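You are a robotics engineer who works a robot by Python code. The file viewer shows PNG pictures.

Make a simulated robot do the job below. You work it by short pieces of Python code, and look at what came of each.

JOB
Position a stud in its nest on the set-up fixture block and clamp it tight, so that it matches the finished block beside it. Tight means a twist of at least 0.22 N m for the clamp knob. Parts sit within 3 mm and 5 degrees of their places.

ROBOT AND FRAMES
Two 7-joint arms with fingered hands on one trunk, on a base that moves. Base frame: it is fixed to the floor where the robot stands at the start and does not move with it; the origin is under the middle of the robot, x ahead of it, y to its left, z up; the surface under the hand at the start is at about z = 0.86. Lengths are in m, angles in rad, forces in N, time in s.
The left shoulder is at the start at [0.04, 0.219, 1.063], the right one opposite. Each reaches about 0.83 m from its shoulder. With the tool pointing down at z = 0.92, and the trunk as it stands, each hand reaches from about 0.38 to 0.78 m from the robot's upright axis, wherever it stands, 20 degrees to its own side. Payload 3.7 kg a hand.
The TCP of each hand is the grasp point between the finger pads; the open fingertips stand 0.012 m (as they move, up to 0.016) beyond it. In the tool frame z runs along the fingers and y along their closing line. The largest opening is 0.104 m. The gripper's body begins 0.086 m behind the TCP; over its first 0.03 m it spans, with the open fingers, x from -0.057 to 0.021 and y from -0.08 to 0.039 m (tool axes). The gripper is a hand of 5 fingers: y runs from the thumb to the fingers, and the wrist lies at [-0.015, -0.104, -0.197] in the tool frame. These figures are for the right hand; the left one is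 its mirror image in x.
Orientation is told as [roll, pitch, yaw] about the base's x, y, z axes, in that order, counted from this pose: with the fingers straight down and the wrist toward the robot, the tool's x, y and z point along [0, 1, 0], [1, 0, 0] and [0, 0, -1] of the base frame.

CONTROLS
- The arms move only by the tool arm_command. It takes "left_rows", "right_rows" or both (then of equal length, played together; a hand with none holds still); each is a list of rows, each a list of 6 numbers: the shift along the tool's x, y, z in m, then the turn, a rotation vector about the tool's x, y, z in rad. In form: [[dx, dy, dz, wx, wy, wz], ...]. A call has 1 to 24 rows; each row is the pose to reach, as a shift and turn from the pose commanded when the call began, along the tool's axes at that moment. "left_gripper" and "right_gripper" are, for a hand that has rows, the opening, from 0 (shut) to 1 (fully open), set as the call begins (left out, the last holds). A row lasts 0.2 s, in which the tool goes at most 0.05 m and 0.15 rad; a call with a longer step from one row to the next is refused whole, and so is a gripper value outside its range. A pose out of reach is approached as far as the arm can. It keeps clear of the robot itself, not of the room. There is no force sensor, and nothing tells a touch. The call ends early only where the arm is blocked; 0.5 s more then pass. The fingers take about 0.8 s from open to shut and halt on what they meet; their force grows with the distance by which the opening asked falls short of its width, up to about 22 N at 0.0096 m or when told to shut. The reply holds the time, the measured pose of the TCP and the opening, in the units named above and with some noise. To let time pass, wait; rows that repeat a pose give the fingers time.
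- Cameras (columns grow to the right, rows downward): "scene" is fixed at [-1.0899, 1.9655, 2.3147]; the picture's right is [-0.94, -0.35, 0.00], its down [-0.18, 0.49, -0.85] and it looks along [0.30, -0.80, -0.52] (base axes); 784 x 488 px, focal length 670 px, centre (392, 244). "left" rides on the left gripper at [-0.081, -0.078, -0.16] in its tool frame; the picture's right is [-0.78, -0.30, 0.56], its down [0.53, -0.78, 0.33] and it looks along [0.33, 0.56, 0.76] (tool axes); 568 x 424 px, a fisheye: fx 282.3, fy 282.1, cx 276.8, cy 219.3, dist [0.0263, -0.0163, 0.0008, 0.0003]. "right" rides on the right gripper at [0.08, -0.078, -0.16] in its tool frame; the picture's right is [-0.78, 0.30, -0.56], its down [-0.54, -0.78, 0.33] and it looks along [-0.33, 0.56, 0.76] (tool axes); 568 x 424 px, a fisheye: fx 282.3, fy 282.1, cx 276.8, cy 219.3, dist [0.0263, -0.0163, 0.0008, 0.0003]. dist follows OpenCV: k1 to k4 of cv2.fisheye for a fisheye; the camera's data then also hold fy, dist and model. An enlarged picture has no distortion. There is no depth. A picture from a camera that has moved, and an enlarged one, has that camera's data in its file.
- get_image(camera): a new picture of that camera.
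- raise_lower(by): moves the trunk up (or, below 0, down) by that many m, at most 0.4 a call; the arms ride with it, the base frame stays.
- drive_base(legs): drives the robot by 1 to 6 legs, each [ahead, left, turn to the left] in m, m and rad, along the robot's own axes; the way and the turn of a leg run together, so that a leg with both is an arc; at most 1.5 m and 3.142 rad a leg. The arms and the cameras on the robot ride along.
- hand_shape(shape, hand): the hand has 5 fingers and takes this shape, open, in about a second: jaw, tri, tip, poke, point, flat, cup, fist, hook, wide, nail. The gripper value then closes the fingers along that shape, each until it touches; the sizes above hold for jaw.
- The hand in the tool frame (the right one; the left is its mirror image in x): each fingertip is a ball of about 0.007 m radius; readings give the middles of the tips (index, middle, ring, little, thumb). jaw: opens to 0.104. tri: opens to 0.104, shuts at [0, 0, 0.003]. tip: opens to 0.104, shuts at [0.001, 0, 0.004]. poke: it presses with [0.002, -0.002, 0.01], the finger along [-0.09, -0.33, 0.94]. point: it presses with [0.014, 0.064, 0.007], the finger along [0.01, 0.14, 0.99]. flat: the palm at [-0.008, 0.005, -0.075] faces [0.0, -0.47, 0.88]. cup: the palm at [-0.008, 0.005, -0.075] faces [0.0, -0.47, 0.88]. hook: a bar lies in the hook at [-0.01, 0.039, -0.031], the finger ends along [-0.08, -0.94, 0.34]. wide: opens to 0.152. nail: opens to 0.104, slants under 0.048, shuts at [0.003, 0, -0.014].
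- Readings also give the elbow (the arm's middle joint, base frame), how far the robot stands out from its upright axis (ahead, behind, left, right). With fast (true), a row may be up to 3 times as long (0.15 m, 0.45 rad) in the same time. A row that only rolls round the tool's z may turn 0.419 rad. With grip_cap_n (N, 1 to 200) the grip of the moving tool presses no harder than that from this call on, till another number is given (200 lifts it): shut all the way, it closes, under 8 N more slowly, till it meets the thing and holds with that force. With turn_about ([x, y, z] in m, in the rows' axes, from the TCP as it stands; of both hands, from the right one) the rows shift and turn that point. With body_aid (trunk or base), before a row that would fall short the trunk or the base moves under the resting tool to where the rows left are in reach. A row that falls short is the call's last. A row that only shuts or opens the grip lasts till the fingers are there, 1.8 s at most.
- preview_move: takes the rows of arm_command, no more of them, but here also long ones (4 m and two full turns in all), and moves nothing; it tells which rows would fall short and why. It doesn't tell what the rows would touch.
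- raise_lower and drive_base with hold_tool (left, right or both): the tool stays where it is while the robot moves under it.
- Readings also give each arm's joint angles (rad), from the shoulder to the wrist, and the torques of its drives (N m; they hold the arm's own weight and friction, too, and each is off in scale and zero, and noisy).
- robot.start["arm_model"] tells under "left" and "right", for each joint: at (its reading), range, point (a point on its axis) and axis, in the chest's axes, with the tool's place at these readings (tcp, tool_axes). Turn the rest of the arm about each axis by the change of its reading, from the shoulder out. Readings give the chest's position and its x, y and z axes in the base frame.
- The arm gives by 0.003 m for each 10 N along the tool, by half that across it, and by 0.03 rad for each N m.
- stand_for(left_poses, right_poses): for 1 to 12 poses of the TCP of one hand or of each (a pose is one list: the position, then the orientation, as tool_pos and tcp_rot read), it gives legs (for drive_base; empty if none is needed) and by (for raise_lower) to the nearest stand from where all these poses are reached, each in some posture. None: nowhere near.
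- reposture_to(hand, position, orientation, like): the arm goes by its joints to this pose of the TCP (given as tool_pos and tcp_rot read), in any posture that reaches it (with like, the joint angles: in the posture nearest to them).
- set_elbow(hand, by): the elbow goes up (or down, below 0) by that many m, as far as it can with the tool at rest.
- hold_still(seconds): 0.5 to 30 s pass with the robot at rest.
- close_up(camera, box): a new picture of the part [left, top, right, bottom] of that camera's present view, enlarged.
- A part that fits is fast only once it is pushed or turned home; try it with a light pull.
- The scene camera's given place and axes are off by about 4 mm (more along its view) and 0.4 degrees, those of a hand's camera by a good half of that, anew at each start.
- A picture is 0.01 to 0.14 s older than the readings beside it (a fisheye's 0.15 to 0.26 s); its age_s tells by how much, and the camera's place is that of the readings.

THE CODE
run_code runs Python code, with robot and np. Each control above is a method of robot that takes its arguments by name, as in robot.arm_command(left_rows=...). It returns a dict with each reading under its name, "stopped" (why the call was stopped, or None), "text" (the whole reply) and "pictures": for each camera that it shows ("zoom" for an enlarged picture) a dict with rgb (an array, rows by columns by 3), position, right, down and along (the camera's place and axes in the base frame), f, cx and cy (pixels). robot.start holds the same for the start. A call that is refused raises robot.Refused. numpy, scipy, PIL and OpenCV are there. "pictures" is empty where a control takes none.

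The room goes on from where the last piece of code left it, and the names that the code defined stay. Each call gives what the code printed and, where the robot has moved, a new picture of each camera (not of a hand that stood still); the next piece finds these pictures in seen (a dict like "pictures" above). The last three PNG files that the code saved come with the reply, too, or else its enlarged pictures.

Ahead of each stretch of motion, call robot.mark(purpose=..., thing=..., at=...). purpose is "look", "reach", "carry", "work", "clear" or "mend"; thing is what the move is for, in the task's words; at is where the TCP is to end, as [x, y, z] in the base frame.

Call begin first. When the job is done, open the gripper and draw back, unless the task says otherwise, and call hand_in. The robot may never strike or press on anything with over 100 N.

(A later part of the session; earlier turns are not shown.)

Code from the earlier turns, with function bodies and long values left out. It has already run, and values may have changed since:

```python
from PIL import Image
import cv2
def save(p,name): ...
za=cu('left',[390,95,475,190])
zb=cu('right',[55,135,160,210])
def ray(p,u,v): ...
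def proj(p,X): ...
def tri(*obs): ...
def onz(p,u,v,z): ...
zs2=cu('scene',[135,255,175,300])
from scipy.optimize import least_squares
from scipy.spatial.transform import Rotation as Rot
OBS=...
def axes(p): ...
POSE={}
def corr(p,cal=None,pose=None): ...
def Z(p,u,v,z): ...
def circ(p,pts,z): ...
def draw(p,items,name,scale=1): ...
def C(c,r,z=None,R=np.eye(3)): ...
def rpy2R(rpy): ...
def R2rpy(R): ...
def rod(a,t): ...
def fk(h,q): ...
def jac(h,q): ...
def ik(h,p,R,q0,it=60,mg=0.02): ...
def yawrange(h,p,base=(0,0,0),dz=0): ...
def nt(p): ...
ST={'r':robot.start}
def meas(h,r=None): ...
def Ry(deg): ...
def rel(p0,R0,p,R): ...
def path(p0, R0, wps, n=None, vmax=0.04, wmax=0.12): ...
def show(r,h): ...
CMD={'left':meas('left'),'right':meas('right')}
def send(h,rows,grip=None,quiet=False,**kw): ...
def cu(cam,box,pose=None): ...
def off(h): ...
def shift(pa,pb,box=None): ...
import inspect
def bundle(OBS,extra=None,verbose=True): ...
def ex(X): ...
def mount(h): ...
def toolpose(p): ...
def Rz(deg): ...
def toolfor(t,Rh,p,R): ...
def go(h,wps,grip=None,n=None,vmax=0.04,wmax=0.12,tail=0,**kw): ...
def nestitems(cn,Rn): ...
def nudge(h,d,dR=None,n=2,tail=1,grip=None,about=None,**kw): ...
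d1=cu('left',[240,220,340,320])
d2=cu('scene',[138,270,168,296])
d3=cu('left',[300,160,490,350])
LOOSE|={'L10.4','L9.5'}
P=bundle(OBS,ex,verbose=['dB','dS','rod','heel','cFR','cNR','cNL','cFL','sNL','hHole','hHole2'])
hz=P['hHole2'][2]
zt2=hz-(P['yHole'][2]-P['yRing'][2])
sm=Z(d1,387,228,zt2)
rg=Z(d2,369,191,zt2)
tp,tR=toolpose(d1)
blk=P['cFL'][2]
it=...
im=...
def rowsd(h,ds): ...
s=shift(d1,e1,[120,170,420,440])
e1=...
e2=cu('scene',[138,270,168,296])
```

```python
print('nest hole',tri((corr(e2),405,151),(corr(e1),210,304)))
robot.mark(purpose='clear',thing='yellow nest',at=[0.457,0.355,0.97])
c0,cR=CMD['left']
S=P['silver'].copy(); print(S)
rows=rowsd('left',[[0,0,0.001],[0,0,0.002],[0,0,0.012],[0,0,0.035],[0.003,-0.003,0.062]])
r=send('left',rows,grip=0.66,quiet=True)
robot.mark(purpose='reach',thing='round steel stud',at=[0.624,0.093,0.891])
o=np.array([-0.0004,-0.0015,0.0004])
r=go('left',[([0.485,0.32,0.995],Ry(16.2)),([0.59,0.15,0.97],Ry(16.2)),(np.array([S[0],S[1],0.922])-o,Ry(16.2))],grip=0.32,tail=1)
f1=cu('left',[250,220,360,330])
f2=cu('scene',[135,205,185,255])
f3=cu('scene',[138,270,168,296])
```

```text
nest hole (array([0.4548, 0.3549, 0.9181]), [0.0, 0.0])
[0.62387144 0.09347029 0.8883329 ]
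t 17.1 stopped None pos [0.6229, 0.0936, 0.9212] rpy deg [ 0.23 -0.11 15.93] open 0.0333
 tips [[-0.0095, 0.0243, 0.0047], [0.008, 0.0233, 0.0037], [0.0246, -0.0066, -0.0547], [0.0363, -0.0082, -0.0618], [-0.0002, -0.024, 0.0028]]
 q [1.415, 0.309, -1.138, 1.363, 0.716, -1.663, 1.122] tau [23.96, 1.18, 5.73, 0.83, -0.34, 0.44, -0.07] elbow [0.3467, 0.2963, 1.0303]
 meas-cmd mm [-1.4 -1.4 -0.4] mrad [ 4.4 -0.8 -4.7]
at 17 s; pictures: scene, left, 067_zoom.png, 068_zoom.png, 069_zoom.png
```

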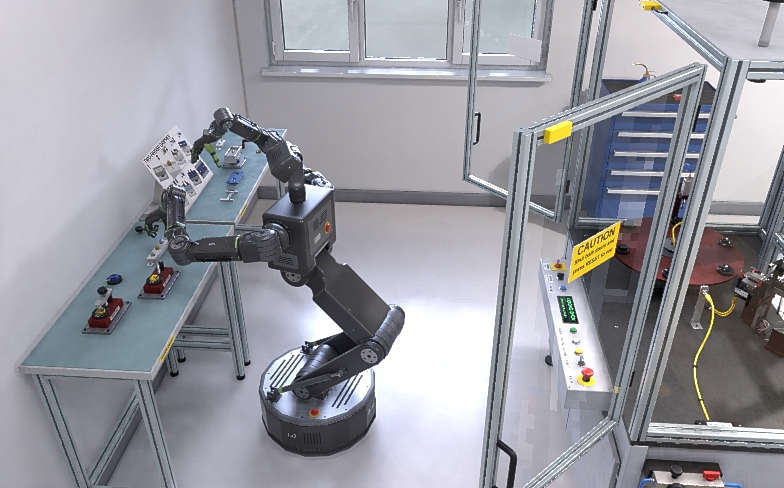

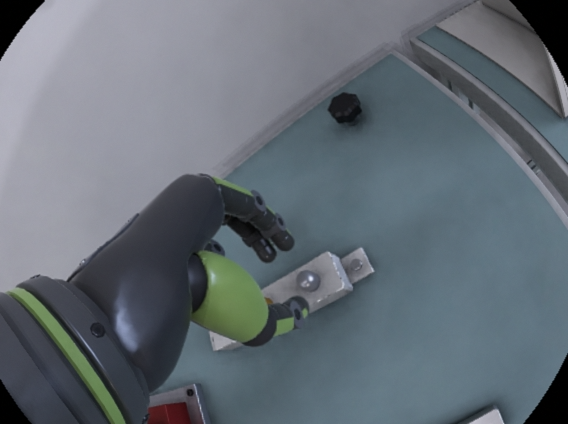

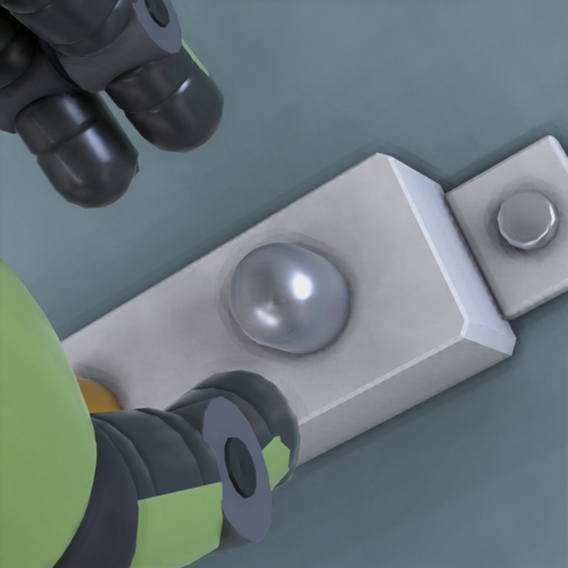

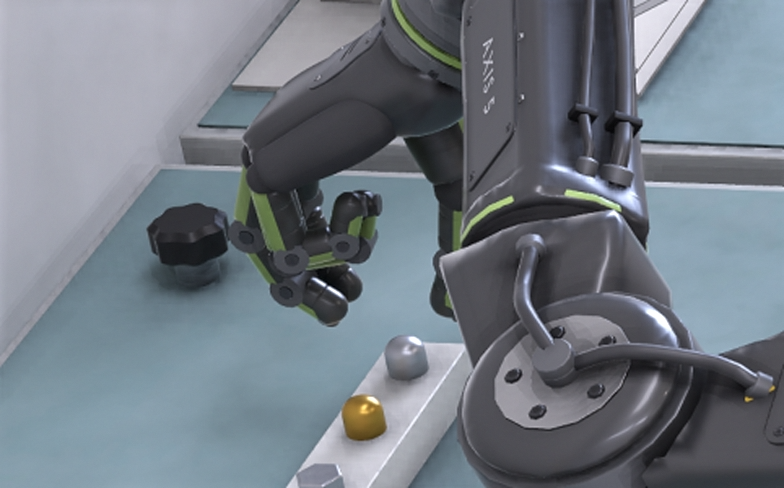

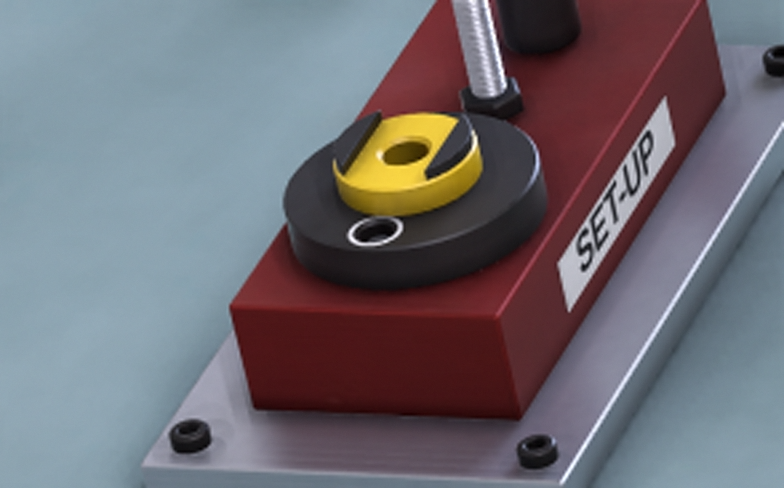

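```python
f4=cu('left',[320,83,370,133])
f5=cu('scene',[150,234,170,256])
f6=cu('left',[140,300,270,424])
```

```text
at 17 s; pictures: 071_zoom.png, 072_zoom.png, 073_zoom.png
```

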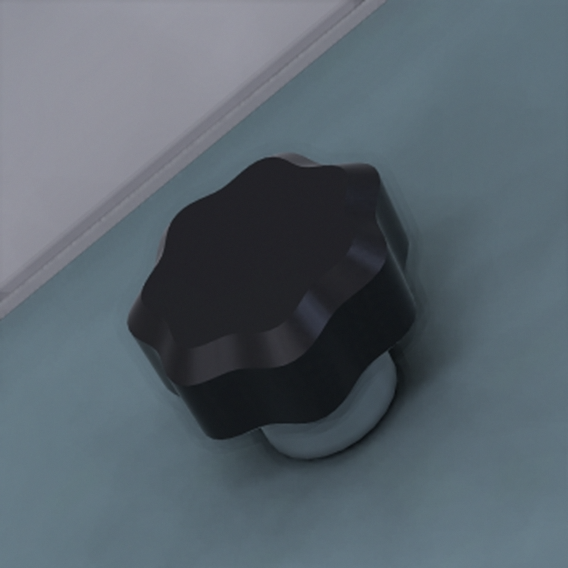

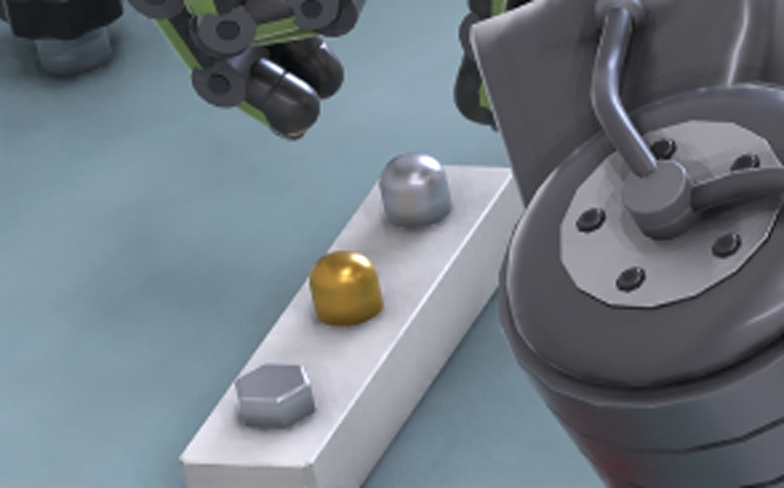

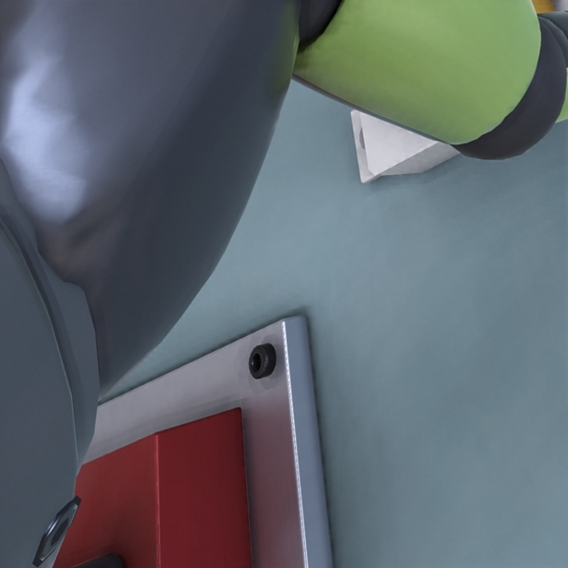

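```python
OBS['knob']+=[(f4,247,249),(f2,187,220)]
OBS['sFR']+=[(f6,257,361)]; OBS['cFR']+=[(f6,156,434)]
OBS['rackS2']=[(f1,526,217),(zb,512,374)]
OBS['rackC1']=[(f1,381,153),(zb,499,324),(za,360,110)]
OBS['rackC2']=[(f1,464,335),(zb,478,381),(za,447,139)]
OBS['hex']+=[(f5,273,381)]
OBS['nestH']=[(f3,405,151),(e1,210,304)]; OBS.pop('nestH')
LOOSE|={'L17.1'}
P=bundle(OBS,ex,verbose=['knob','rackS2','rackS','rackC1','rackC2','hex','sFR','cFR','silver','dB','dS','rod','heel','strapB','strapS'])
zr=(P['rackC1'][2]+P['rackC2'][2])/2
print('base circle',circ(f1,[(350,300),(338,335),(300,354),(262,345),(335,262)],zr), circ(f5,[(386,212),(400,225),(420,228),(440,220),(452,205)],zr))
def stud_items(b,h1=0.008,h2=0.016,r=0.008,R=np.eye(3)):
    b=np.array(b); it=[C(b,r,R=R),C(b+R[:,2]*h1,r,R=R)]
    for a in (30,60): it.append(C(b+R[:,2]*(h1+(h2-h1)*np.sin(np.radians(a))),r*np.cos(np.radians(a)),R=R))
    return it
S=np.r_[P['silver'][:2],zr]
draw(f1,stud_items(S),'o1.png');draw(f5,stud_items(S),'o2.png')
tp,tR=toolpose(f1); print(tp,np.degrees(R2rpy(tR)))
```

```text
left [-0.0012 -0.0014  0.0013 -0.0002  0.0015 -0.0036]
right [-0.0009 -0.0004 -0.0008 -0.0025  0.0005 -0.    ]
scene [-0.0014  0.0008  0.0016 -0.0022 -0.0005  0.    ]
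{'L0': [0.1, -0.1, 0.1, 0.3, 0.0, -0.4], 'L10.4': [-0.2, -0.6, 1.4, 3.9, 1.8, 1.8], 'L17.1': [0.7, 0.5, -0.5, 3.5, 2.9, 2.0], 'L4.1': [1.1, -1.2, -0.6, 3.0, -0.0, 0.5], 'L5.4': [0.8, -1.8, 3.0, 4.0, 2.7, 1.8], 'L6.9': [-0.1, 0.1, -0.2, -0.4, -0.6, 0.4], 'L9.5': [-1.5, 1.1, 1.4, -0.9, 0.6, 3.2], 'R0': [-0.0, 0.0, 0.0, -0.1, 0.1, -0.1]}
strapB [0.4802 0.0069 0.8708] [1.  1.  1.9] [0.15, 0.15, 0.14]
strapS [ 0.4903 -0.0234  0.8707] [1.  1.1 1.9] [0.13, 0.07, 0.45]
heel [0.4761 0.2813 0.9415] [0.8 0.7 1.6] [0.16, 0.12, 0.49, 0.06, 0.1, 0.08]
rod [0.4671 0.3119 0.9558] [0.8 0.7 1.6] [0.09, 0.08, 0.31, 0.08, 0.16, 0.13, 0.06]
dS [0.4607 0.3351 0.9076] [0.8 0.7 1.7] [0.25, 0.25, 0.72, 0.07, 0.13]
dB [0.4486 0.3762 0.9075] [0.8 0.7 1.7] [0.21, 0.59, 0.09, 0.16, 0.06, 0.12]
cFR [0.5123 0.2694 0.8982] [0.9 0.8 1.6] [0.15, 0.52, 0.15, 0.06, 0.14, 0.13]
sFR [0.5254 0.2591 0.8724] [0.9 0.8 1.7] [0.44, 0.22, 0.05, 0.08, 0.1]
hex [0.597  0.1852 0.8896] [1.  0.9 1.7] [0.23, 0.47, 0.85, 0.37, 0.21]
rackS [0.5875 0.2201 0.8649] [1.  0.9 1.7] [0.52, 0.19, 0.18, 0.5, 0.22]
knob [0.7841 0.0324 0.8889] [1.3 1.3 1.8] [0.75, 0.29, 0.36, 0.05, 0.22]
silver [0.6239 0.0937 0.8884] [1.1 1.  1.9] [0.13, 0.15]
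rackS2 [0.6342 0.0597 0.8657] [1.3 1.1 2.4] [0.02, 0.1]
rackC1 [0.6453 0.0763 0.8821] [1.1 1.1 1.9] [0.1, 0.19, 1.0]
rackC2 [0.6143 0.0679 0.8814] [1.1 1.  1.9] [0.08, 0.65, 1.4]
base circle (array([0.6247, 0.095 ]), np.float64(0.0092), array([ 0.0003,  0.0002, -0.0006,  0.0003, -0.0002])) (array([0.6233, 0.0945]), np.float64(0.0081), array([ 0.0003, -0.0007,  0.0006, -0.0002, -0.    ]))
[0.62366072 0.09435827 0.92178155] [5.29859897e-01 2.96222904e-03 1.60799749e+01]
at 17 s; pictures: o1.png, o2.png
```

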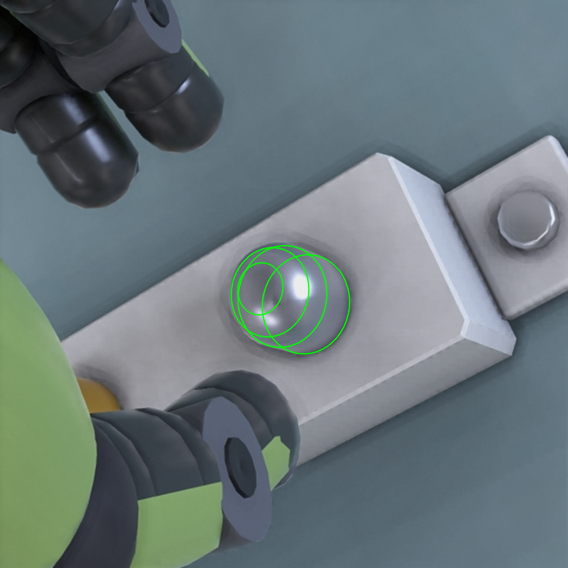

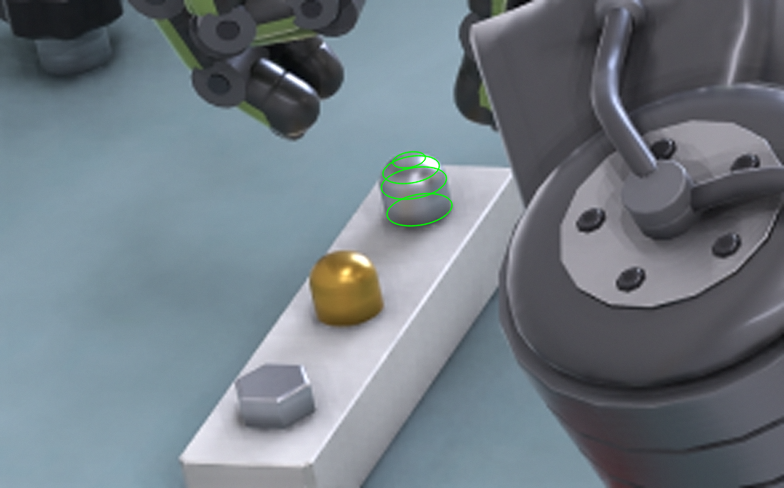

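```python
r=nudge('left',[0.0004,-0.0003,-0.0280],n=4,tail=0)
r=send('left',[[0]*6],grip=0.0,grip_cap_n=9)
g1=cu('left',[245,225,335,315])
g2=cu('scene',[150,230,170,252])
```

```text
t 18.3 stopped None pos [0.623, 0.0925, 0.8946] rpy deg [ 0.23 -0.11 15.93] open 0.0333
 tips [[-0.0095, 0.0243, 0.0047], [0.008, 0.0233, 0.0037], [0.0246, -0.0066, -0.0547], [0.0363, -0.0082, -0.0618], [-0.0002, -0.024, 0.0028]]
 q [1.361, 0.316, -1.155, 1.375, 0.682, -1.625, 1.143] tau [23.87, -0.15, 5.75, 0.83, -0.37, 0.44, -0.07] elbow [0.3423, 0.2993, 1.0121]
 meas-cmd mm [-1.7 -2.2  1. ] mrad [ 4.4 -0.8 -4.7]
t 19.8 stopped None pos [0.6226, 0.0922, 0.8948] rpy deg [ 0.23 -0.11 15.93] open 0.0123
 tips [[-0.0074, 0.0142, 0.003], [0.0092, 0.0111, 0.0044], [0.0253, -0.0069, -0.0568], [0.0359, -0.008, -0.0639], [-0.0004, -0.0109, 0.0015]]
 q [1.363, 0.316, -1.154, 1.375, 0.682, -1.627, 1.141] tau [23.52, 0.38, 5.57, 0.54, -0.42, 0.53, -0.06] elbow [0.3423, 0.2993, 1.0121]
 meas-cmd mm [-2.1 -2.5  1.2] mrad [ 4.4 -0.8 -4.7]
at 20 s; pictures: scene, left, 076_zoom.png, 077_zoom.png
```

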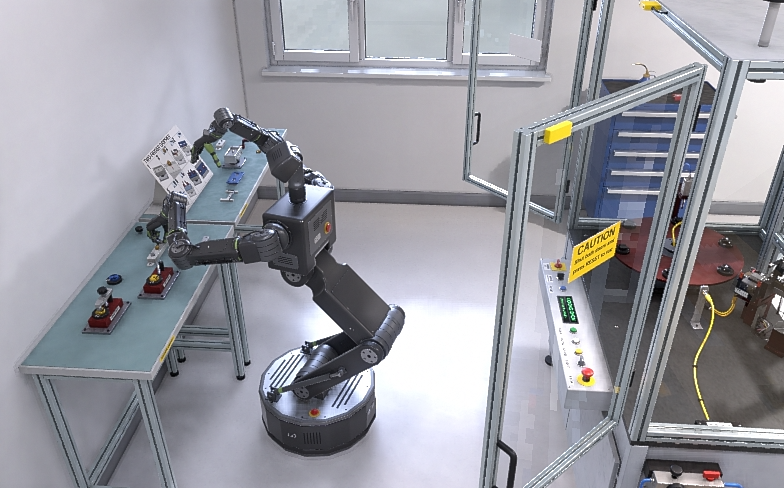

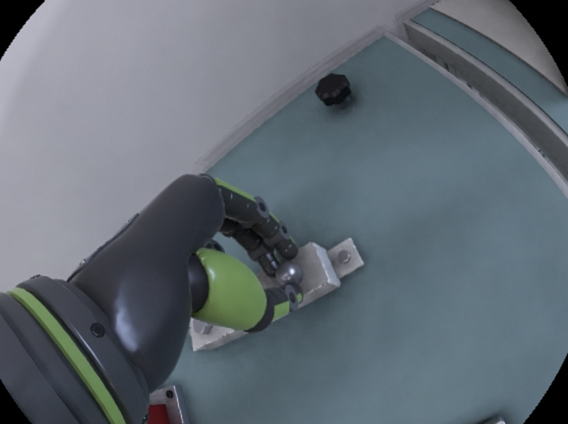

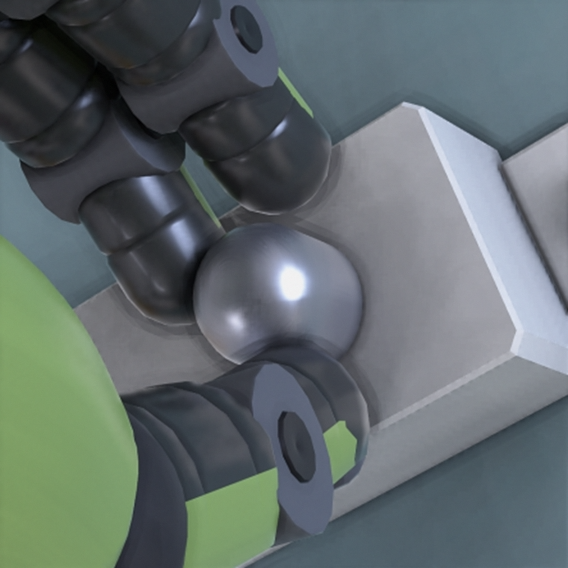

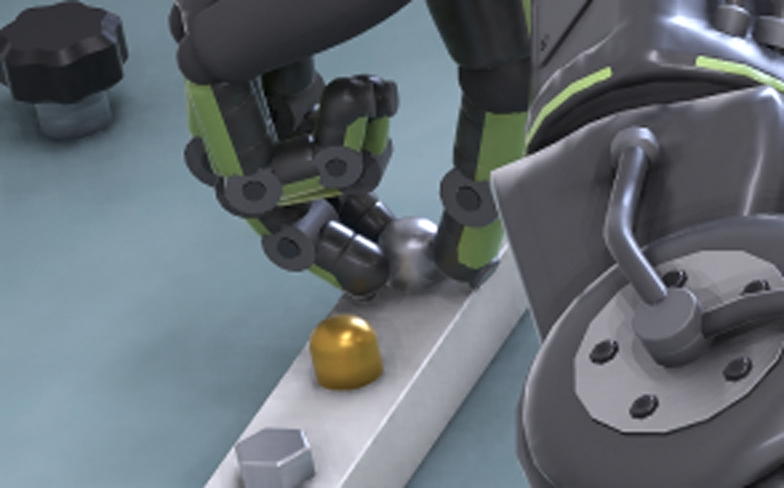

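```python
g3=cu('left',[308,65,358,115]); g4=cu('left',[320,225,380,285])
def sph(p,c,r):
    q=corr(p); d=np.array(c)-q['position']; d/=np.linalg.norm(d); a=np.cross(d,[0,0,1.]); a/=np.linalg.norm(a)
    return C(c,r,R=np.array([a,np.cross(d,a),d]).T)
tp,tR=toolpose(g1); print(tp,np.degrees(R2rpy(tR)))
tips=np.array(ST['r']['left_fingertips'])[[0,1,4]]@tR.T+tp; print(tips)
print('middle',tri((corr(g1),165,268),(corr(g2),362,268)))
i1=draw(g1,stud_items(S)+[sph(g1,t,0.007) for t in tips],'o1.png');i2=draw(g2,stud_items(S)+[sph(g2,t,0.007) for t in tips],'o2.png')
```

```text
[0.62377934 0.09118095 0.8936785 ] [ 0.22659943 -0.09784051 15.94799689]
[[0.63946774 0.0879803  0.89067351]
 [0.63192667 0.10309545 0.88933388]
 [0.61340962 0.08780783 0.89215831]]
middle (array([0.6315, 0.1049, 0.888 ]), [0.0001, 0.0001])
at 20 s; pictures: o1.png, o2.png
```

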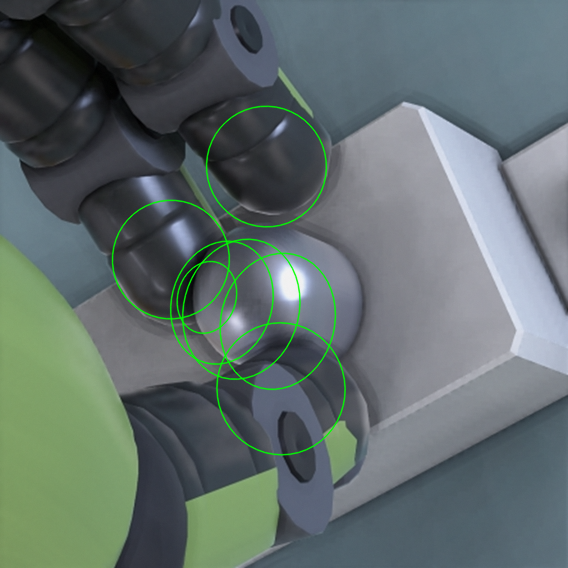

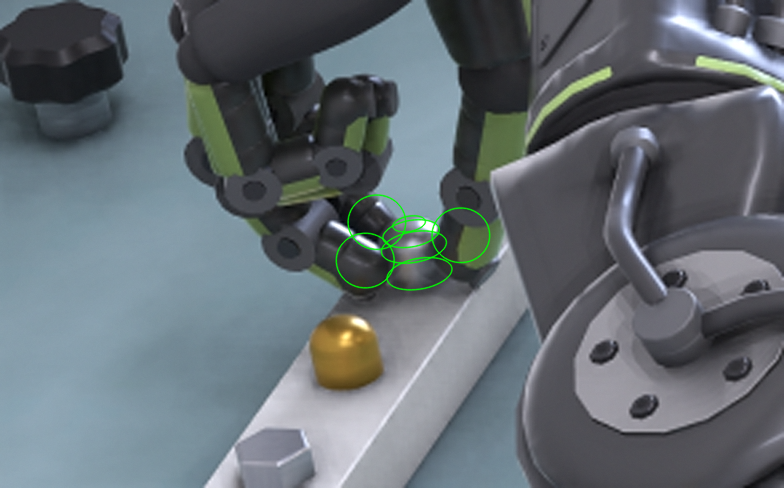

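```python
robot.mark(purpose='carry',thing='round steel stud',at=[0.4545,0.3555,0.932])
r=send('left',rowsd('left',[[0,0,0.003],[0.0003,0.0004,0.009],[0.0005,0.0007,0.017],[0.0005,0.0007,0.027],[0.0005,0.0007,0.037]]))
h1=cu('left',[245,225,335,315])
h2=cu('scene',[148,220,172,252])
```

```text
t 21.3 stopped None pos [0.6247, 0.0943, 0.9309] rpy deg [ 0.23 -0.11 15.81] open 0.0123
 tips [[-0.0097, 0.0125, 0.0028], [0.0089, 0.0114, 0.0027], [0.0251, -0.005, -0.0653], [0.0373, -0.0068, -0.0695], [0.0, -0.0124, 0.0016]]
 q [1.422, 0.302, -1.119, 1.353, 0.714, -1.677, 1.103] tau [24.71, 1.04, 5.81, 0.88, -0.35, 0.43, -0.09] elbow [0.3455, 0.2949, 1.0303]
 meas-cmd mm [-0.5 -1.1  0.3] mrad [ 4.4 -0.8 -6.7]
at 21 s; pictures: scene, left, 082_zoom.png, 083_zoom.png
```

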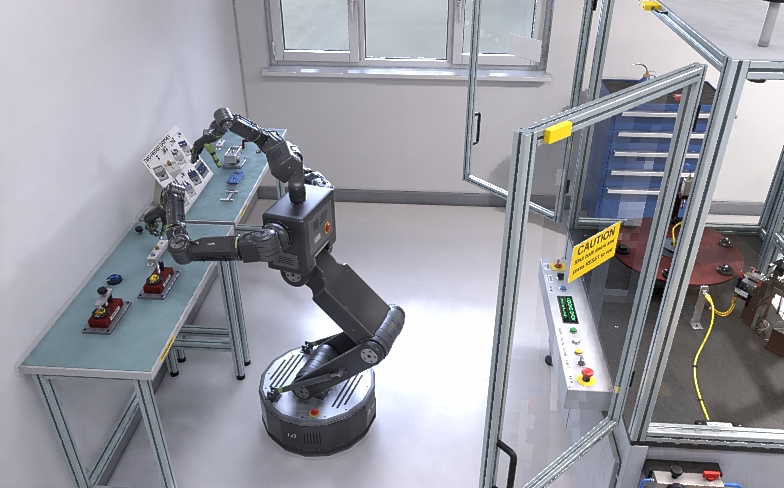

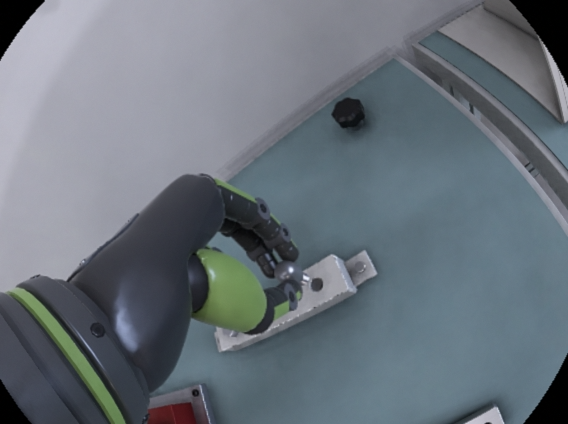

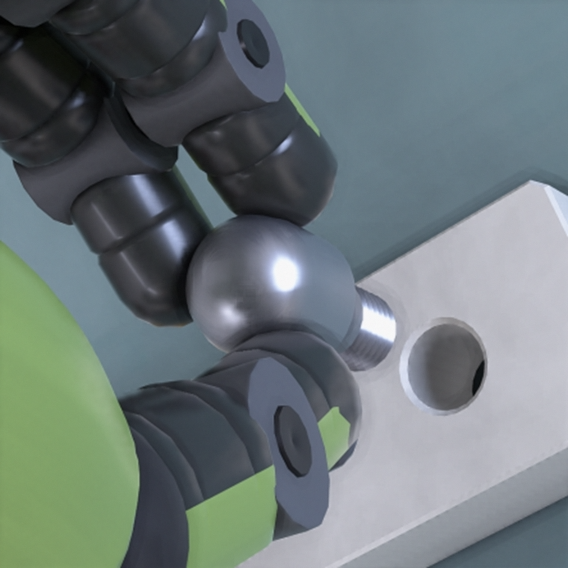

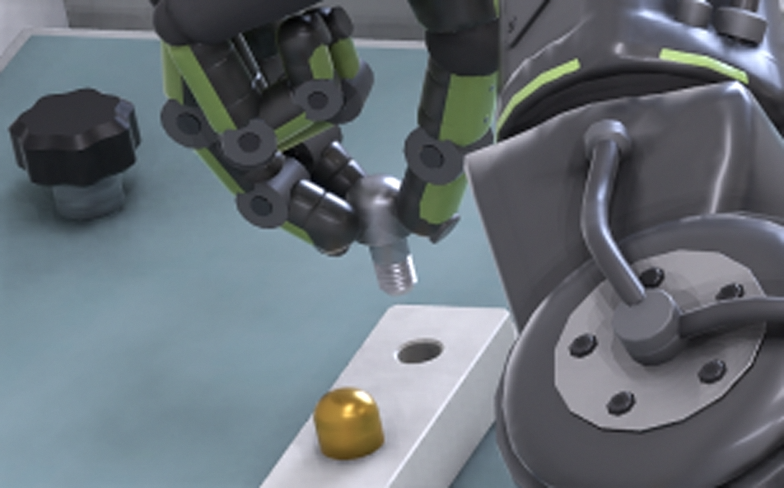

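```python
NH=np.array([0.4547,0.3555,0.9178])
o=np.array([-0.0008,-0.0015,0.0005])
r=go('left',[([0.605,0.135,0.972],Ry(16.2)),([0.50,0.31,1.005],Ry(16.2)),([0.459,0.357,0.985],Ry(16.2)),(np.array([NH[0],NH[1],0.957])-o,Ry(16.2))],vmax=0.038,tail=1)
j1=cu('left',[255,235,345,325])
j2=cu('scene',[138,258,168,290])
j3=cu('left',[270,170,480,380])
```

```text
t 25.1 stopped None pos [0.4545, 0.3565, 0.9576] rpy deg [ 0.23 -0.11 15.93] open 0.0104
 tips [[-0.0084, 0.013, 0.004], [0.0086, 0.0096, 0.0031], [0.0246, -0.0038, -0.0658], [0.0373, -0.0068, -0.0695], [0.0003, -0.0117, 0.0035]]
 q [1.175, 1.267, -0.791, 2.087, 1.107, -1.623, 0.939] tau [13.48, 5.56, 6.15, -0.94, -0.34, 0.47, -0.11] elbow [0.1451, 0.519, 1.0383]
 meas-cmd mm [-1.  -0.5  1.1] mrad [ 4.4 -0.8 -4.7]
at 25 s; pictures: scene, left, 086_zoom.png, 087_zoom.png, 088_zoom.png
```

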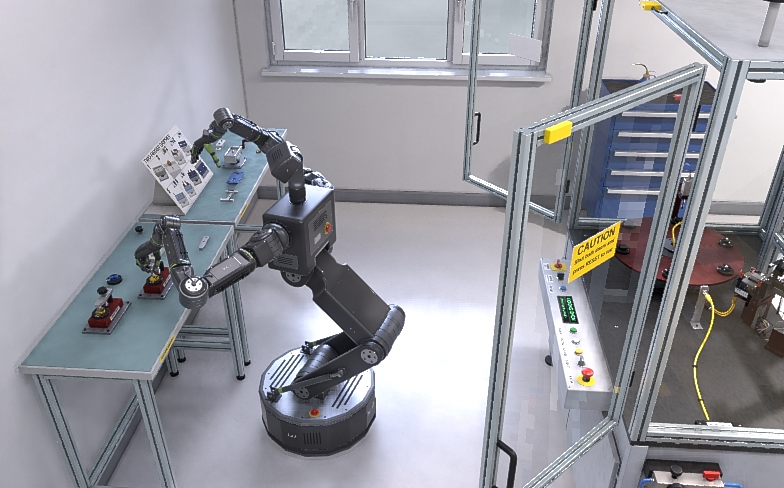

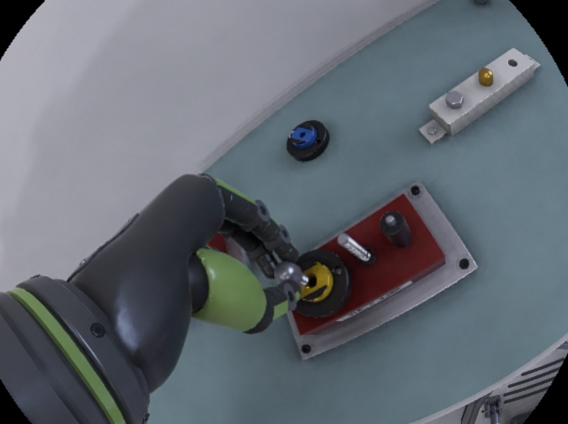

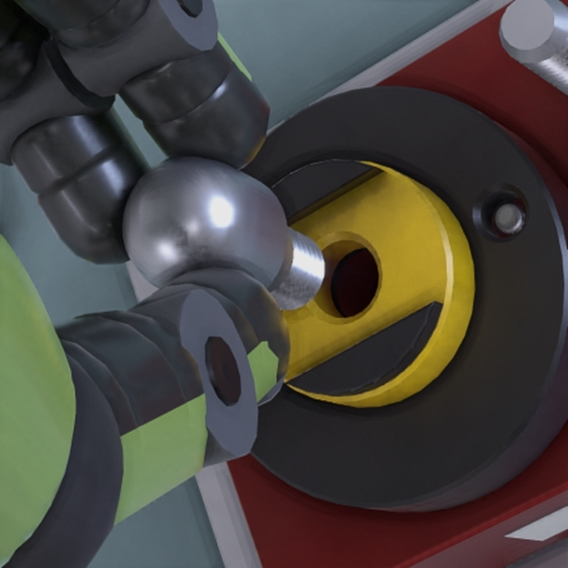

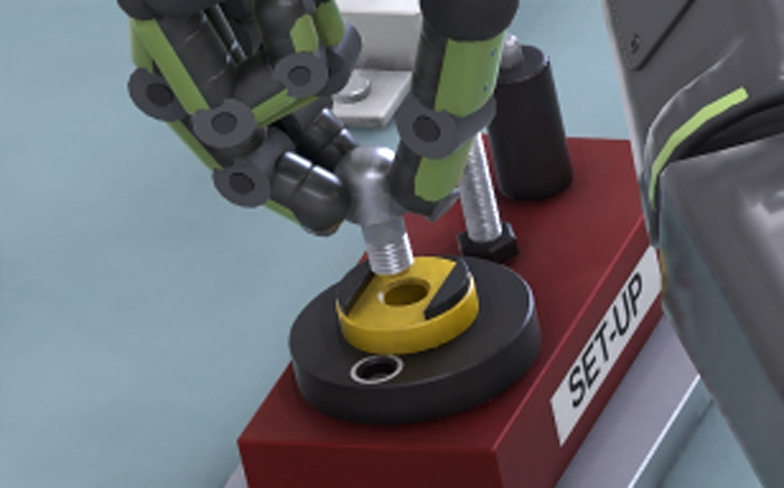

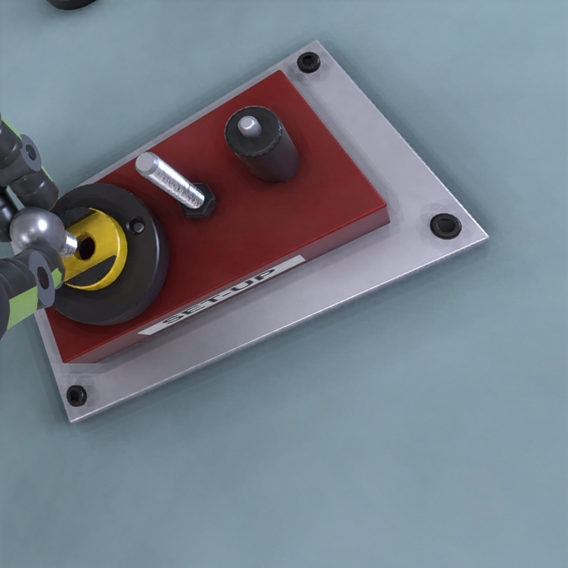

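```python
OBS['rod']+=[(j1,527,23),(j3,144,162)]; OBS['heel']+=[(j3,247,123)]; OBS['cFR']+=[(j3,281,70)]; OBS['cNR']+=[(j3,386,204)]; OBS['sFR']+=[(j3,308,60)]; OBS['sNR']+=[(j3,447,224)]; OBS['sNL']+=[(j3,75,394)]; OBS['cNL']+=[(j3,64,361)]
OBS['NH']=[(j1,339,277),(j2,405,291),(f3,405,151)]
OBS['dome']=[(j1,200,233),(j2,370,180)]; OBS['stem']=[(j1,288,271),(j2,392.5,266)]
LOOSE|={'L25.1','L6.9'}
P=bundle(OBS,ex,verbose=['NH','dome','stem','rod','heel','dB','dS'])
ax=P['dome']-P['stem']; L=np.linalg.norm(ax); ax/=L; print('axis',ax,L,'tip err mm',(P['stem']-P['NH'])*1000)
def Rfromz(z):
    x=np.cross([0,1.,0],z); x/=np.linalg.norm(x); return np.array([x,np.cross(z,x),z]).T
Rs=Rfromz(ax)
def its(p): return [sph(p,P['dome'],0.008),C(P['dome']-ax*0.008,0.008,R=Rs),C(P['stem'],0.0045,R=Rs),C(P['NH'],0.006),C(P['NH'],0.0048,P['NH'][2]-0.0012),[P['NH'],P['NH']+[0,0,0.04]],[P['stem'],P['dome']]]
draw(j1,its(j1),'o1.png');draw(j2,its(j2),'o2.png')
```

```text
left [-0.0006 -0.0014  0.0006 -0.0006  0.     -0.0024]
right [-0.0006  0.0004 -0.0007 -0.0022  0.0001  0.0005]
scene [ 0.0001  0.0018 -0.     -0.0022 -0.0007  0.0007]
{'L0': [0.1, -0.0, -0.0, -0.1, 0.1, -0.1], 'L10.4': [-0.3, -0.1, 1.0, 2.9, 1.5, 2.7], 'L17.1': [0.8, 0.7, -1.3, 2.8, 2.1, 2.3], 'L25.1': [-0.9, -0.3, -0.1, 1.5, -0.2, 4.6], 'L4.1': [0.4, -0.1, -0.9, 1.1, -1.8, 0.6], 'L5.4': [-0.0, -0.9, 2.4, 3.7, 0.7, 2.0], 'L6.9': [-1.4, 1.1, -1.0, -1.9, -6.5, 0.4], 'L9.5': [-1.7, 1.5, 1.0, -1.4, -0.1, 3.5], 'R0': [-0.0, 0.0, 0.0, -0.0, 0.1, -0.1]}
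heel [0.4758 0.2811 0.941 ] [1.4 1.3 1.7] [0.19, 0.19, 0.54, 0.03, 0.11, 0.09, 0.2]
rod [0.4668 0.3119 0.9553] [1.4 1.3 1.7] [0.16, 0.15, 0.37, 0.12, 0.14, 0.13, 0.05, 0.05, 0.14]
dS [0.4603 0.3351 0.9069] [1.4 1.3 1.7] [0.25, 0.25, 0.7, 0.07, 0.13]
dB [0.4482 0.3763 0.9068] [1.4 1.3 1.7] [0.25, 0.49, 0.1, 0.14, 0.04, 0.07]
NH [0.4538 0.3559 0.9186] [1.4 1.3 1.7] [0.01, 0.21, 0.21]
dome [0.4539 0.3572 0.9514] [1.4 1.3 1.7] [0.07, 1.19]
stem [0.4535 0.3585 0.9279] [1.4 1.3 1.7] [0.03, 0.26]
axis [ 0.01774562 -0.0550646   0.99832509] 0.023615964074303157 tip err mm [-0.26913818  2.57947074  9.30978336]
at 25 s; pictures: o1.png, o2.png
```

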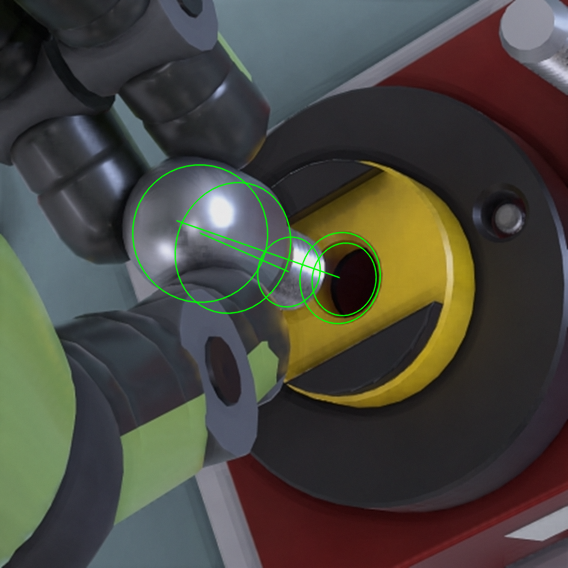

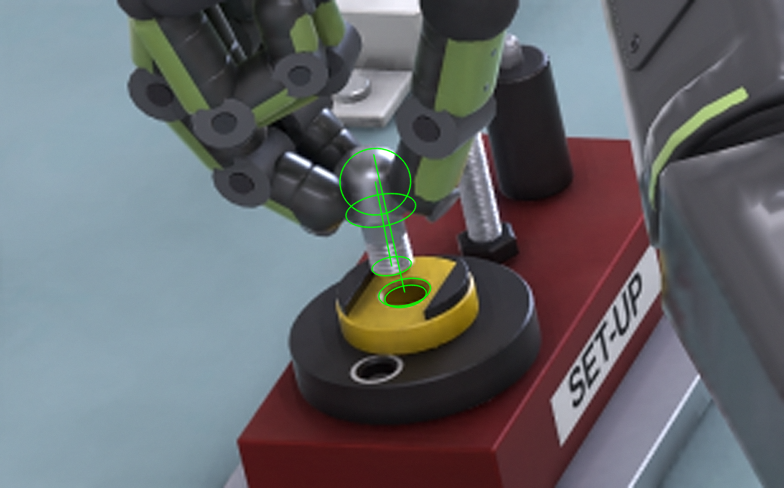

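```python
def revsil(p,pts,base,axis,prof):
    # signed miss (m) of each pixel's ray from a convex body of revolution; prof=[(r,h)]
    q=corr(p); out=[]; prof=np.array(prof); a=np.linspace(0,2*np.pi,90,endpoint=False); R=Rfromz(axis)
    V=(base+prof[:,1,None,None]*R[:,2]+prof[:,0,None,None]*(np.cos(a)[:,None]*R[:,0]+np.sin(a)[:,None]*R[:,1])).reshape(-1,3)
    uv=proj(q,V); from scipy.spatial import ConvexHull
    H=ConvexHull(uv); sc=((base-q['position'])@q['along'])/q['f']
    return (np.array(pts,float)@H.equations[:,:2].T+H.equations[:,2]).max(1)*sc
def headprof(r,h1,hd): 
    t=np.linspace(0,np.pi/2,12); return [(r,0)]+list(zip(r*np.cos(t),h1+hd*np.sin(t)))
hj1=[(123,232),(128,200),(145,174),(170,159),(200,156),(235,165),(265,185),(283,210),(287,240),(280,272),(128,258),(140,278)]
sj1=[(292,227),(310,238),(325,270),(318,293),(300,308),(283,312)]
hj2=[(338,170),(347,153),(368,146),(390,151),(375,224),(355,220)]
sj2=[(363,232),(370,266),(404,222),(413,260),(392,277)]
def rs(x):
    b=x[:3]; a=np.array([x[3],x[4],1.]); a/=np.linalg.norm(a); hp_=headprof(x[5],x[6],x[7]); sp=[(x[8],0),(x[8],-x[9]+0.0008),(x[8]-0.0008,-x[9])]
    return np.r_[revsil(j1,hj1,b,a,hp_)/1.5e-4,revsil(j1,sj1,b,a,sp)/1.5e-4,revsil(j2,hj2,b,a,hp_)/3e-4,revsil(j2,sj2,b,a,sp)/3e-4,(x[6]+x[7]-0.016)/0.0005,(x[7]-0.007)/0.002,(x[5]-0.008)/0.0003]
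s=least_squares(rs,[0.454,0.358,0.943,0,0,0.008,0.008,0.008,0.0045,0.016],x_scale=[1e-3]*3+[.05,.05]+[1e-3]*5,diff_step=None,loss='soft_l1'); x=s.x
print(x.round(4),np.sqrt(np.diag(np.linalg.inv(s.jac.T@s.jac))).round(4)); print(s.fun.round(1))
sb=x[:3]; ax=np.array([x[3],x[4],1.]); ax/=np.linalg.norm(ax); tip=sb-ax*x[9]; print('tip',tip,'err',(tip-P['NH'])*1000,'base err',(sb-P['NH'])*1000)
```

```text
[ 0.4541  0.3577  0.9446  0.0424 -0.0282  0.0086  0.0076  0.008   0.0051
  0.0176] [0.0001 0.0001 0.0003 0.0085 0.0108 0.0002 0.0012 0.0013 0.0001 0.0004]
[-0.4  0.1  0.7  0.3 -0.5  1.8 -0.4 -0.1 -0.3  0.9  0.1  0.5  1.2 -0.1
 -0.   0.1 -0.3  1.  -1.9  0.5 -0.6 -1.6  0.2 -2.8 -1.3 -0.4 -0.6 -0.6
  0.  -0.8  0.5  1.9]
tip [0.45335723 0.35823778 0.92703378] err [-0.40402012  2.34503808  8.47326628] base err [ 0.34152602  1.84987475 26.06316641]
at 25 s; pictures: none, as the robot has not moved
```

```python
dR=Rot.from_rotvec(np.cross(ax,[0,0,1.])*0.9).as_matrix()
about=CMD['left'][0]+np.array([-0.0008,0.0015,-0.0305])
r=nudge('left',[0.0004,-0.0023,-0.0063],dR,about=about,n=3,tail=1)
k1=cu('left',[255,235,345,325])
k2=cu('scene',[138,258,168,290])
```

```text
t 25.9 stopped None pos [0.4539, 0.3548, 0.9528] rpy deg [-1.78 -1.6  15.99] open 0.0104
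 tips [[-0.0084, 0.013, 0.004], [0.0086, 0.0096, 0.0031], [0.0246, -0.0038, -0.0658], [0.0373, -0.0068, -0.0695], [0.0003, -0.0117, 0.0035]]
 q [1.136, 1.302, -0.784, 2.119, 1.101, -1.552, 0.976] tau [11.75, 7.32, 6.27, -0.65, -0.32, 0.66, -0.05] elbow [0.1361, 0.5208, 1.0371]
 meas-cmd mm [-0.8 -0.7  2.6] mrad [ 3.4  2.6 -4.1]
at 26 s; pictures: scene, left, 091_zoom.png, 092_zoom.png
```

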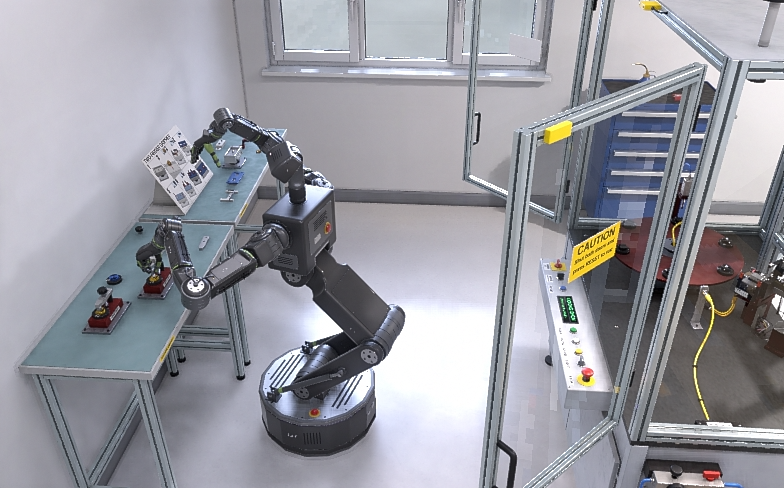

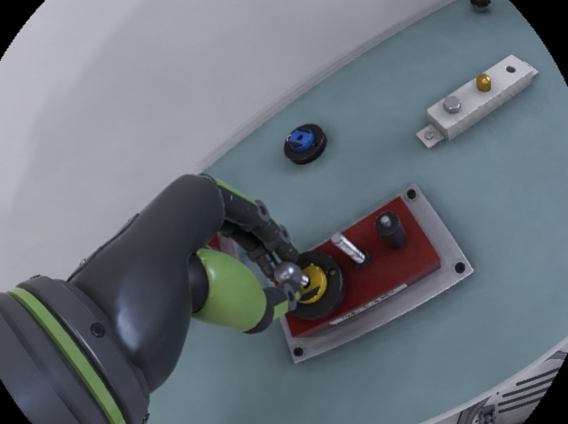

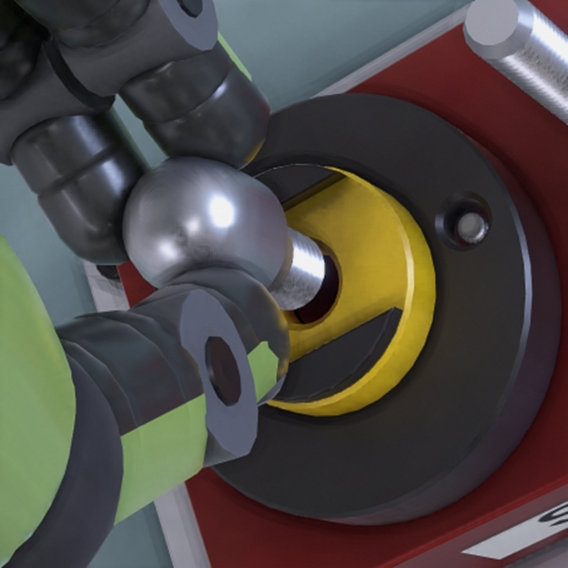

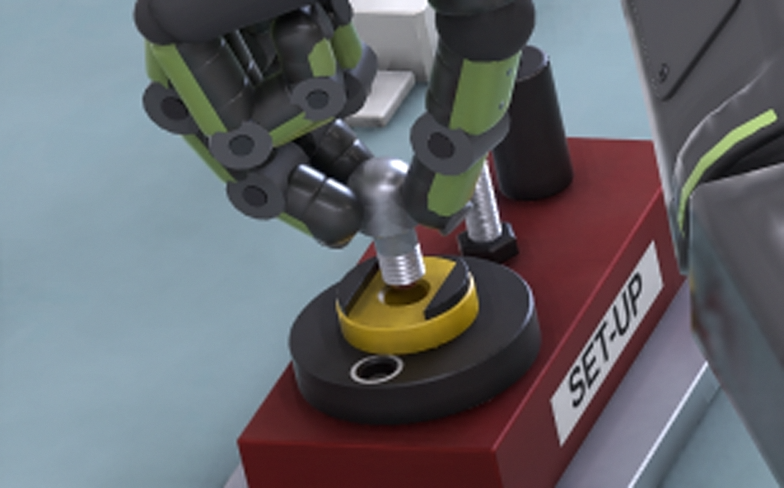

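```python
k3=cu('left',[270,170,480,380])
def rs2(x,pl,ps_,hl,sl,hs,ss):
    b=x[:3]; a=np.array([x[3],x[4],1.]); a/=np.linalg.norm(a); hp_=headprof(0.0086,0.0076,0.008); sp=[(0.0051,0),(0.0051,-0.0168),(0.0043,-0.0176)]
    return np.r_[revsil(pl,hl,b,a,hp_)/1.5e-4,revsil(pl,sl,b,a,sp)/1.5e-4,revsil(ps_,hs,b,a,hp_)/3e-4,revsil(ps_,ss,b,a,sp)/3e-4]
def track(pa,pb,pts,w=22):
    A=cv2.cvtColor(pa['rgb'],cv2.COLOR_RGB2GRAY);B=cv2.cvtColor(pb['rgb'],cv2.COLOR_RGB2GRAY); out=[]
    for u,v in pts:
        iu,iv=int(round(u)),int(round(v)); x0,y0=max(iu-w,0),max(iv-w,0); T=A[y0:iv+w,x0:iu+w]
        X0,Y0=max(iu-w-60,0),max(iv-w-60,0); M=cv2.matchTemplate(B[Y0:iv+w+60,X0:iu+w+60],T,cv2.TM_CCOEFF_NORMED)
        _,mv,_,(mx,my)=cv2.minMaxLoc(M); dx=dy=0
        if 0<mx<M.shape[1]-1 and 0<my<M.shape[0]-1:
            dx=0.5*(M[my,mx-1]-M[my,mx+1])/(M[my,mx-1]-2*mv+M[my,mx+1]); dy=0.5*(M[my-1,mx]-M[my+1,mx])/(M[my-1,mx]-2*mv+M[my+1,mx])
        out.append((float(u+X0+mx+dx-x0),float(v+Y0+my+dy-y0),round(mv,2)))
    return out
def pnp(obs,sp=0.002,sr=0.005):
    key=obs[0][0]['pose']
    def f(e):
        r=[]
        for p,u,v,X in obs:
            o,d=ray(corr(p,pose=e),u,v); w=X-o; r.extend((w-d*(w@d))/0.00012)
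        return np.r_[r,e[:3]/sp,e[3:]/sr]
    s=least_squares(f,np.zeros(6),x_scale=0.001,loss='soft_l1',f_scale=2); POSE[key]=s.x
    print(key,(s.x*1000).round(1),'res mm',(np.linalg.norm(s.fun[:-6].reshape(-1,3),axis=1)*0.12).round(2))
names=['rod','heel','cFR','cNR','sFR','sNR','sNL','cNL']; pts=[(144,162),(247,123),(281,70),(386,204),(308,60),(447,224),(75,394),(64,361)]
tr=track(j3,k3,pts,w=12); print(tr)
t1=track(j1,k1,[(508,218)],w=16); print(t1)
dSj=Z(j1,508,218,P['dS'][2]); print(dSj-P['dS'])
pnp([(k3,u,v,P[n]) for (u,v,_),n in zip(tr,names)]+[(k1,t1[0][0],t1[0][1],dSj),(k1,491,21,P['rod'])])
ts=track(j2,k2,[(370,175),(392,252)],w=16); print(ts)
dh=np.array(ts[0][:2])-(370,175); dt=np.array(ts[1][:2])-(392,252)
s=least_squares(rs2,[0.454,0.356,0.94,0,0],args=(k1,k2,hj1,sj1,np.array(hj2)+dh,np.array(sj2)+dt),x_scale=[1e-3]*3+[.05,.05],loss='soft_l1'); x=s.x
sb=x[:3]; ax=np.array([x[3],x[4],1.]); ax/=np.linalg.norm(ax); tip=sb-ax*0.0176; print(x.round(4),'tip err',(tip-P['NH'])*1000,'base err',(sb-P['NH'])*1000)
print('hole check',Z(k1,299,286,P['NH'][2])-P['NH'])
```

```text
[(132.12014770507812, 160.78277587890625, 0.82), (235.90869140625, 123.96266174316406, 0.99), (271.18670654296875, 75.95933532714844, 0.96), (373.88421630859375, 209.62527465820312, 0.99), (298.13409423828125, 67.91197967529297, 0.99), (434.43450927734375, 231.96804809570312, 0.99), (58.54438018798828, 401.0396728515625, 0.97), (48.04600524902344, 366.14129638671875, 0.99)]
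[(470.74481201171875, 226.84518432617188, 0.98)]
[-0.00052721  0.00048946  0.        ]
L25.9 [ 0.4 -0.8  1.6  2.3  2.4  3.2] res mm [0.15 0.2  0.32 0.11 0.08 0.26 0.2  0.21 0.08 0.24]
[(383.07708740234375, 187.4530029296875, 0.96), (404.22467041015625, 262.3814392089844, 0.92)]
[ 4.544e-01  3.549e-01  9.395e-01  1.420e-02 -5.000e-04] tip err [ 0.42364862 -1.00511506  3.37341697] base err [ 0.67326423 -1.0145602  20.97164423]
hole check [-3.55609383e-04  5.55485640e-05  0.00000000e+00]
at 26 s; pictures: 094_zoom.png
```

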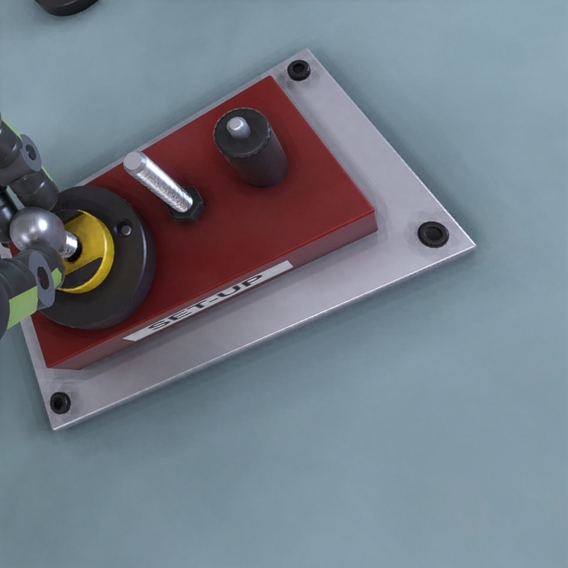

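```python
r=send('left',rowsd('left',[[-0.0005,0.0009,-0.0012],[-0.0005,0.0009,-0.0042],[-0.0005,0.0009,-0.0075]]))
l1=cu('left',[255,235,345,325]); s=shift(k1,l1,[130,160,280,290]); print('shift',s)
if np.linalg.norm(s)<8 and (meas('left')[0]-CMD['left'][0])[2]<0.003:
    r=send('left',rowsd('left',[[0,0,-0.004],[0,0,-0.008],[0,0,-0.0105]]))
    l1=cu('left',[255,235,345,325]); print('shift',shift(k1,l1,[130,160,280,290]))
l2=cu('scene',[138,262,168,294])
```

```text
t 26.9 stopped None pos [0.4529, 0.3552, 0.943] rpy deg [-1.78 -1.43 16.1 ] open 0.0104
 tips [[-0.0084, 0.013, 0.004], [0.0086, 0.0096, 0.0031], [0.0246, -0.0038, -0.0658], [0.0373, -0.0068, -0.0695], [0.001, -0.012, 0.003]]
 q [1.114, 1.314, -0.791, 2.126, 1.089, -1.527, 0.983] tau [11.85, 7.21, 6.15, -0.58, -0.25, 0.63, -0.09] elbow [0.1312, 0.5216, 1.0377]
 meas-cmd mm [-1.3 -1.2  0.3] mrad [ 2.5  5.4 -2.2]
shift [-0.09684272  0.41366458]
t 27.8 stopped None pos [0.4532, 0.355, 0.9348] rpy deg [-1.78 -1.72 15.93] open 0.0103
 tips [[-0.0078, 0.0133, 0.0032], [0.0088, 0.0105, 0.0046], [0.0246, -0.0038, -0.0658], [0.0373, -0.0068, -0.0695], [0.001, -0.012, 0.003]]
 q [1.086, 1.326, -0.801, 2.133, 1.072, -1.496, 0.993] tau [10.1, 7.66, 5.49, -0.21, -0.07, 0.46, -0.06] elbow [0.1259, 0.5228, 1.0356]
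 meas-cmd mm [-1.  -1.4  2.6] mrad [ 3.9  0.6 -5.1]
shift [-0.26897478  2.2681546 ]
at 28 s; pictures: scene, left, 096_zoom.png, 098_zoom.png, 099_zoom.png
```

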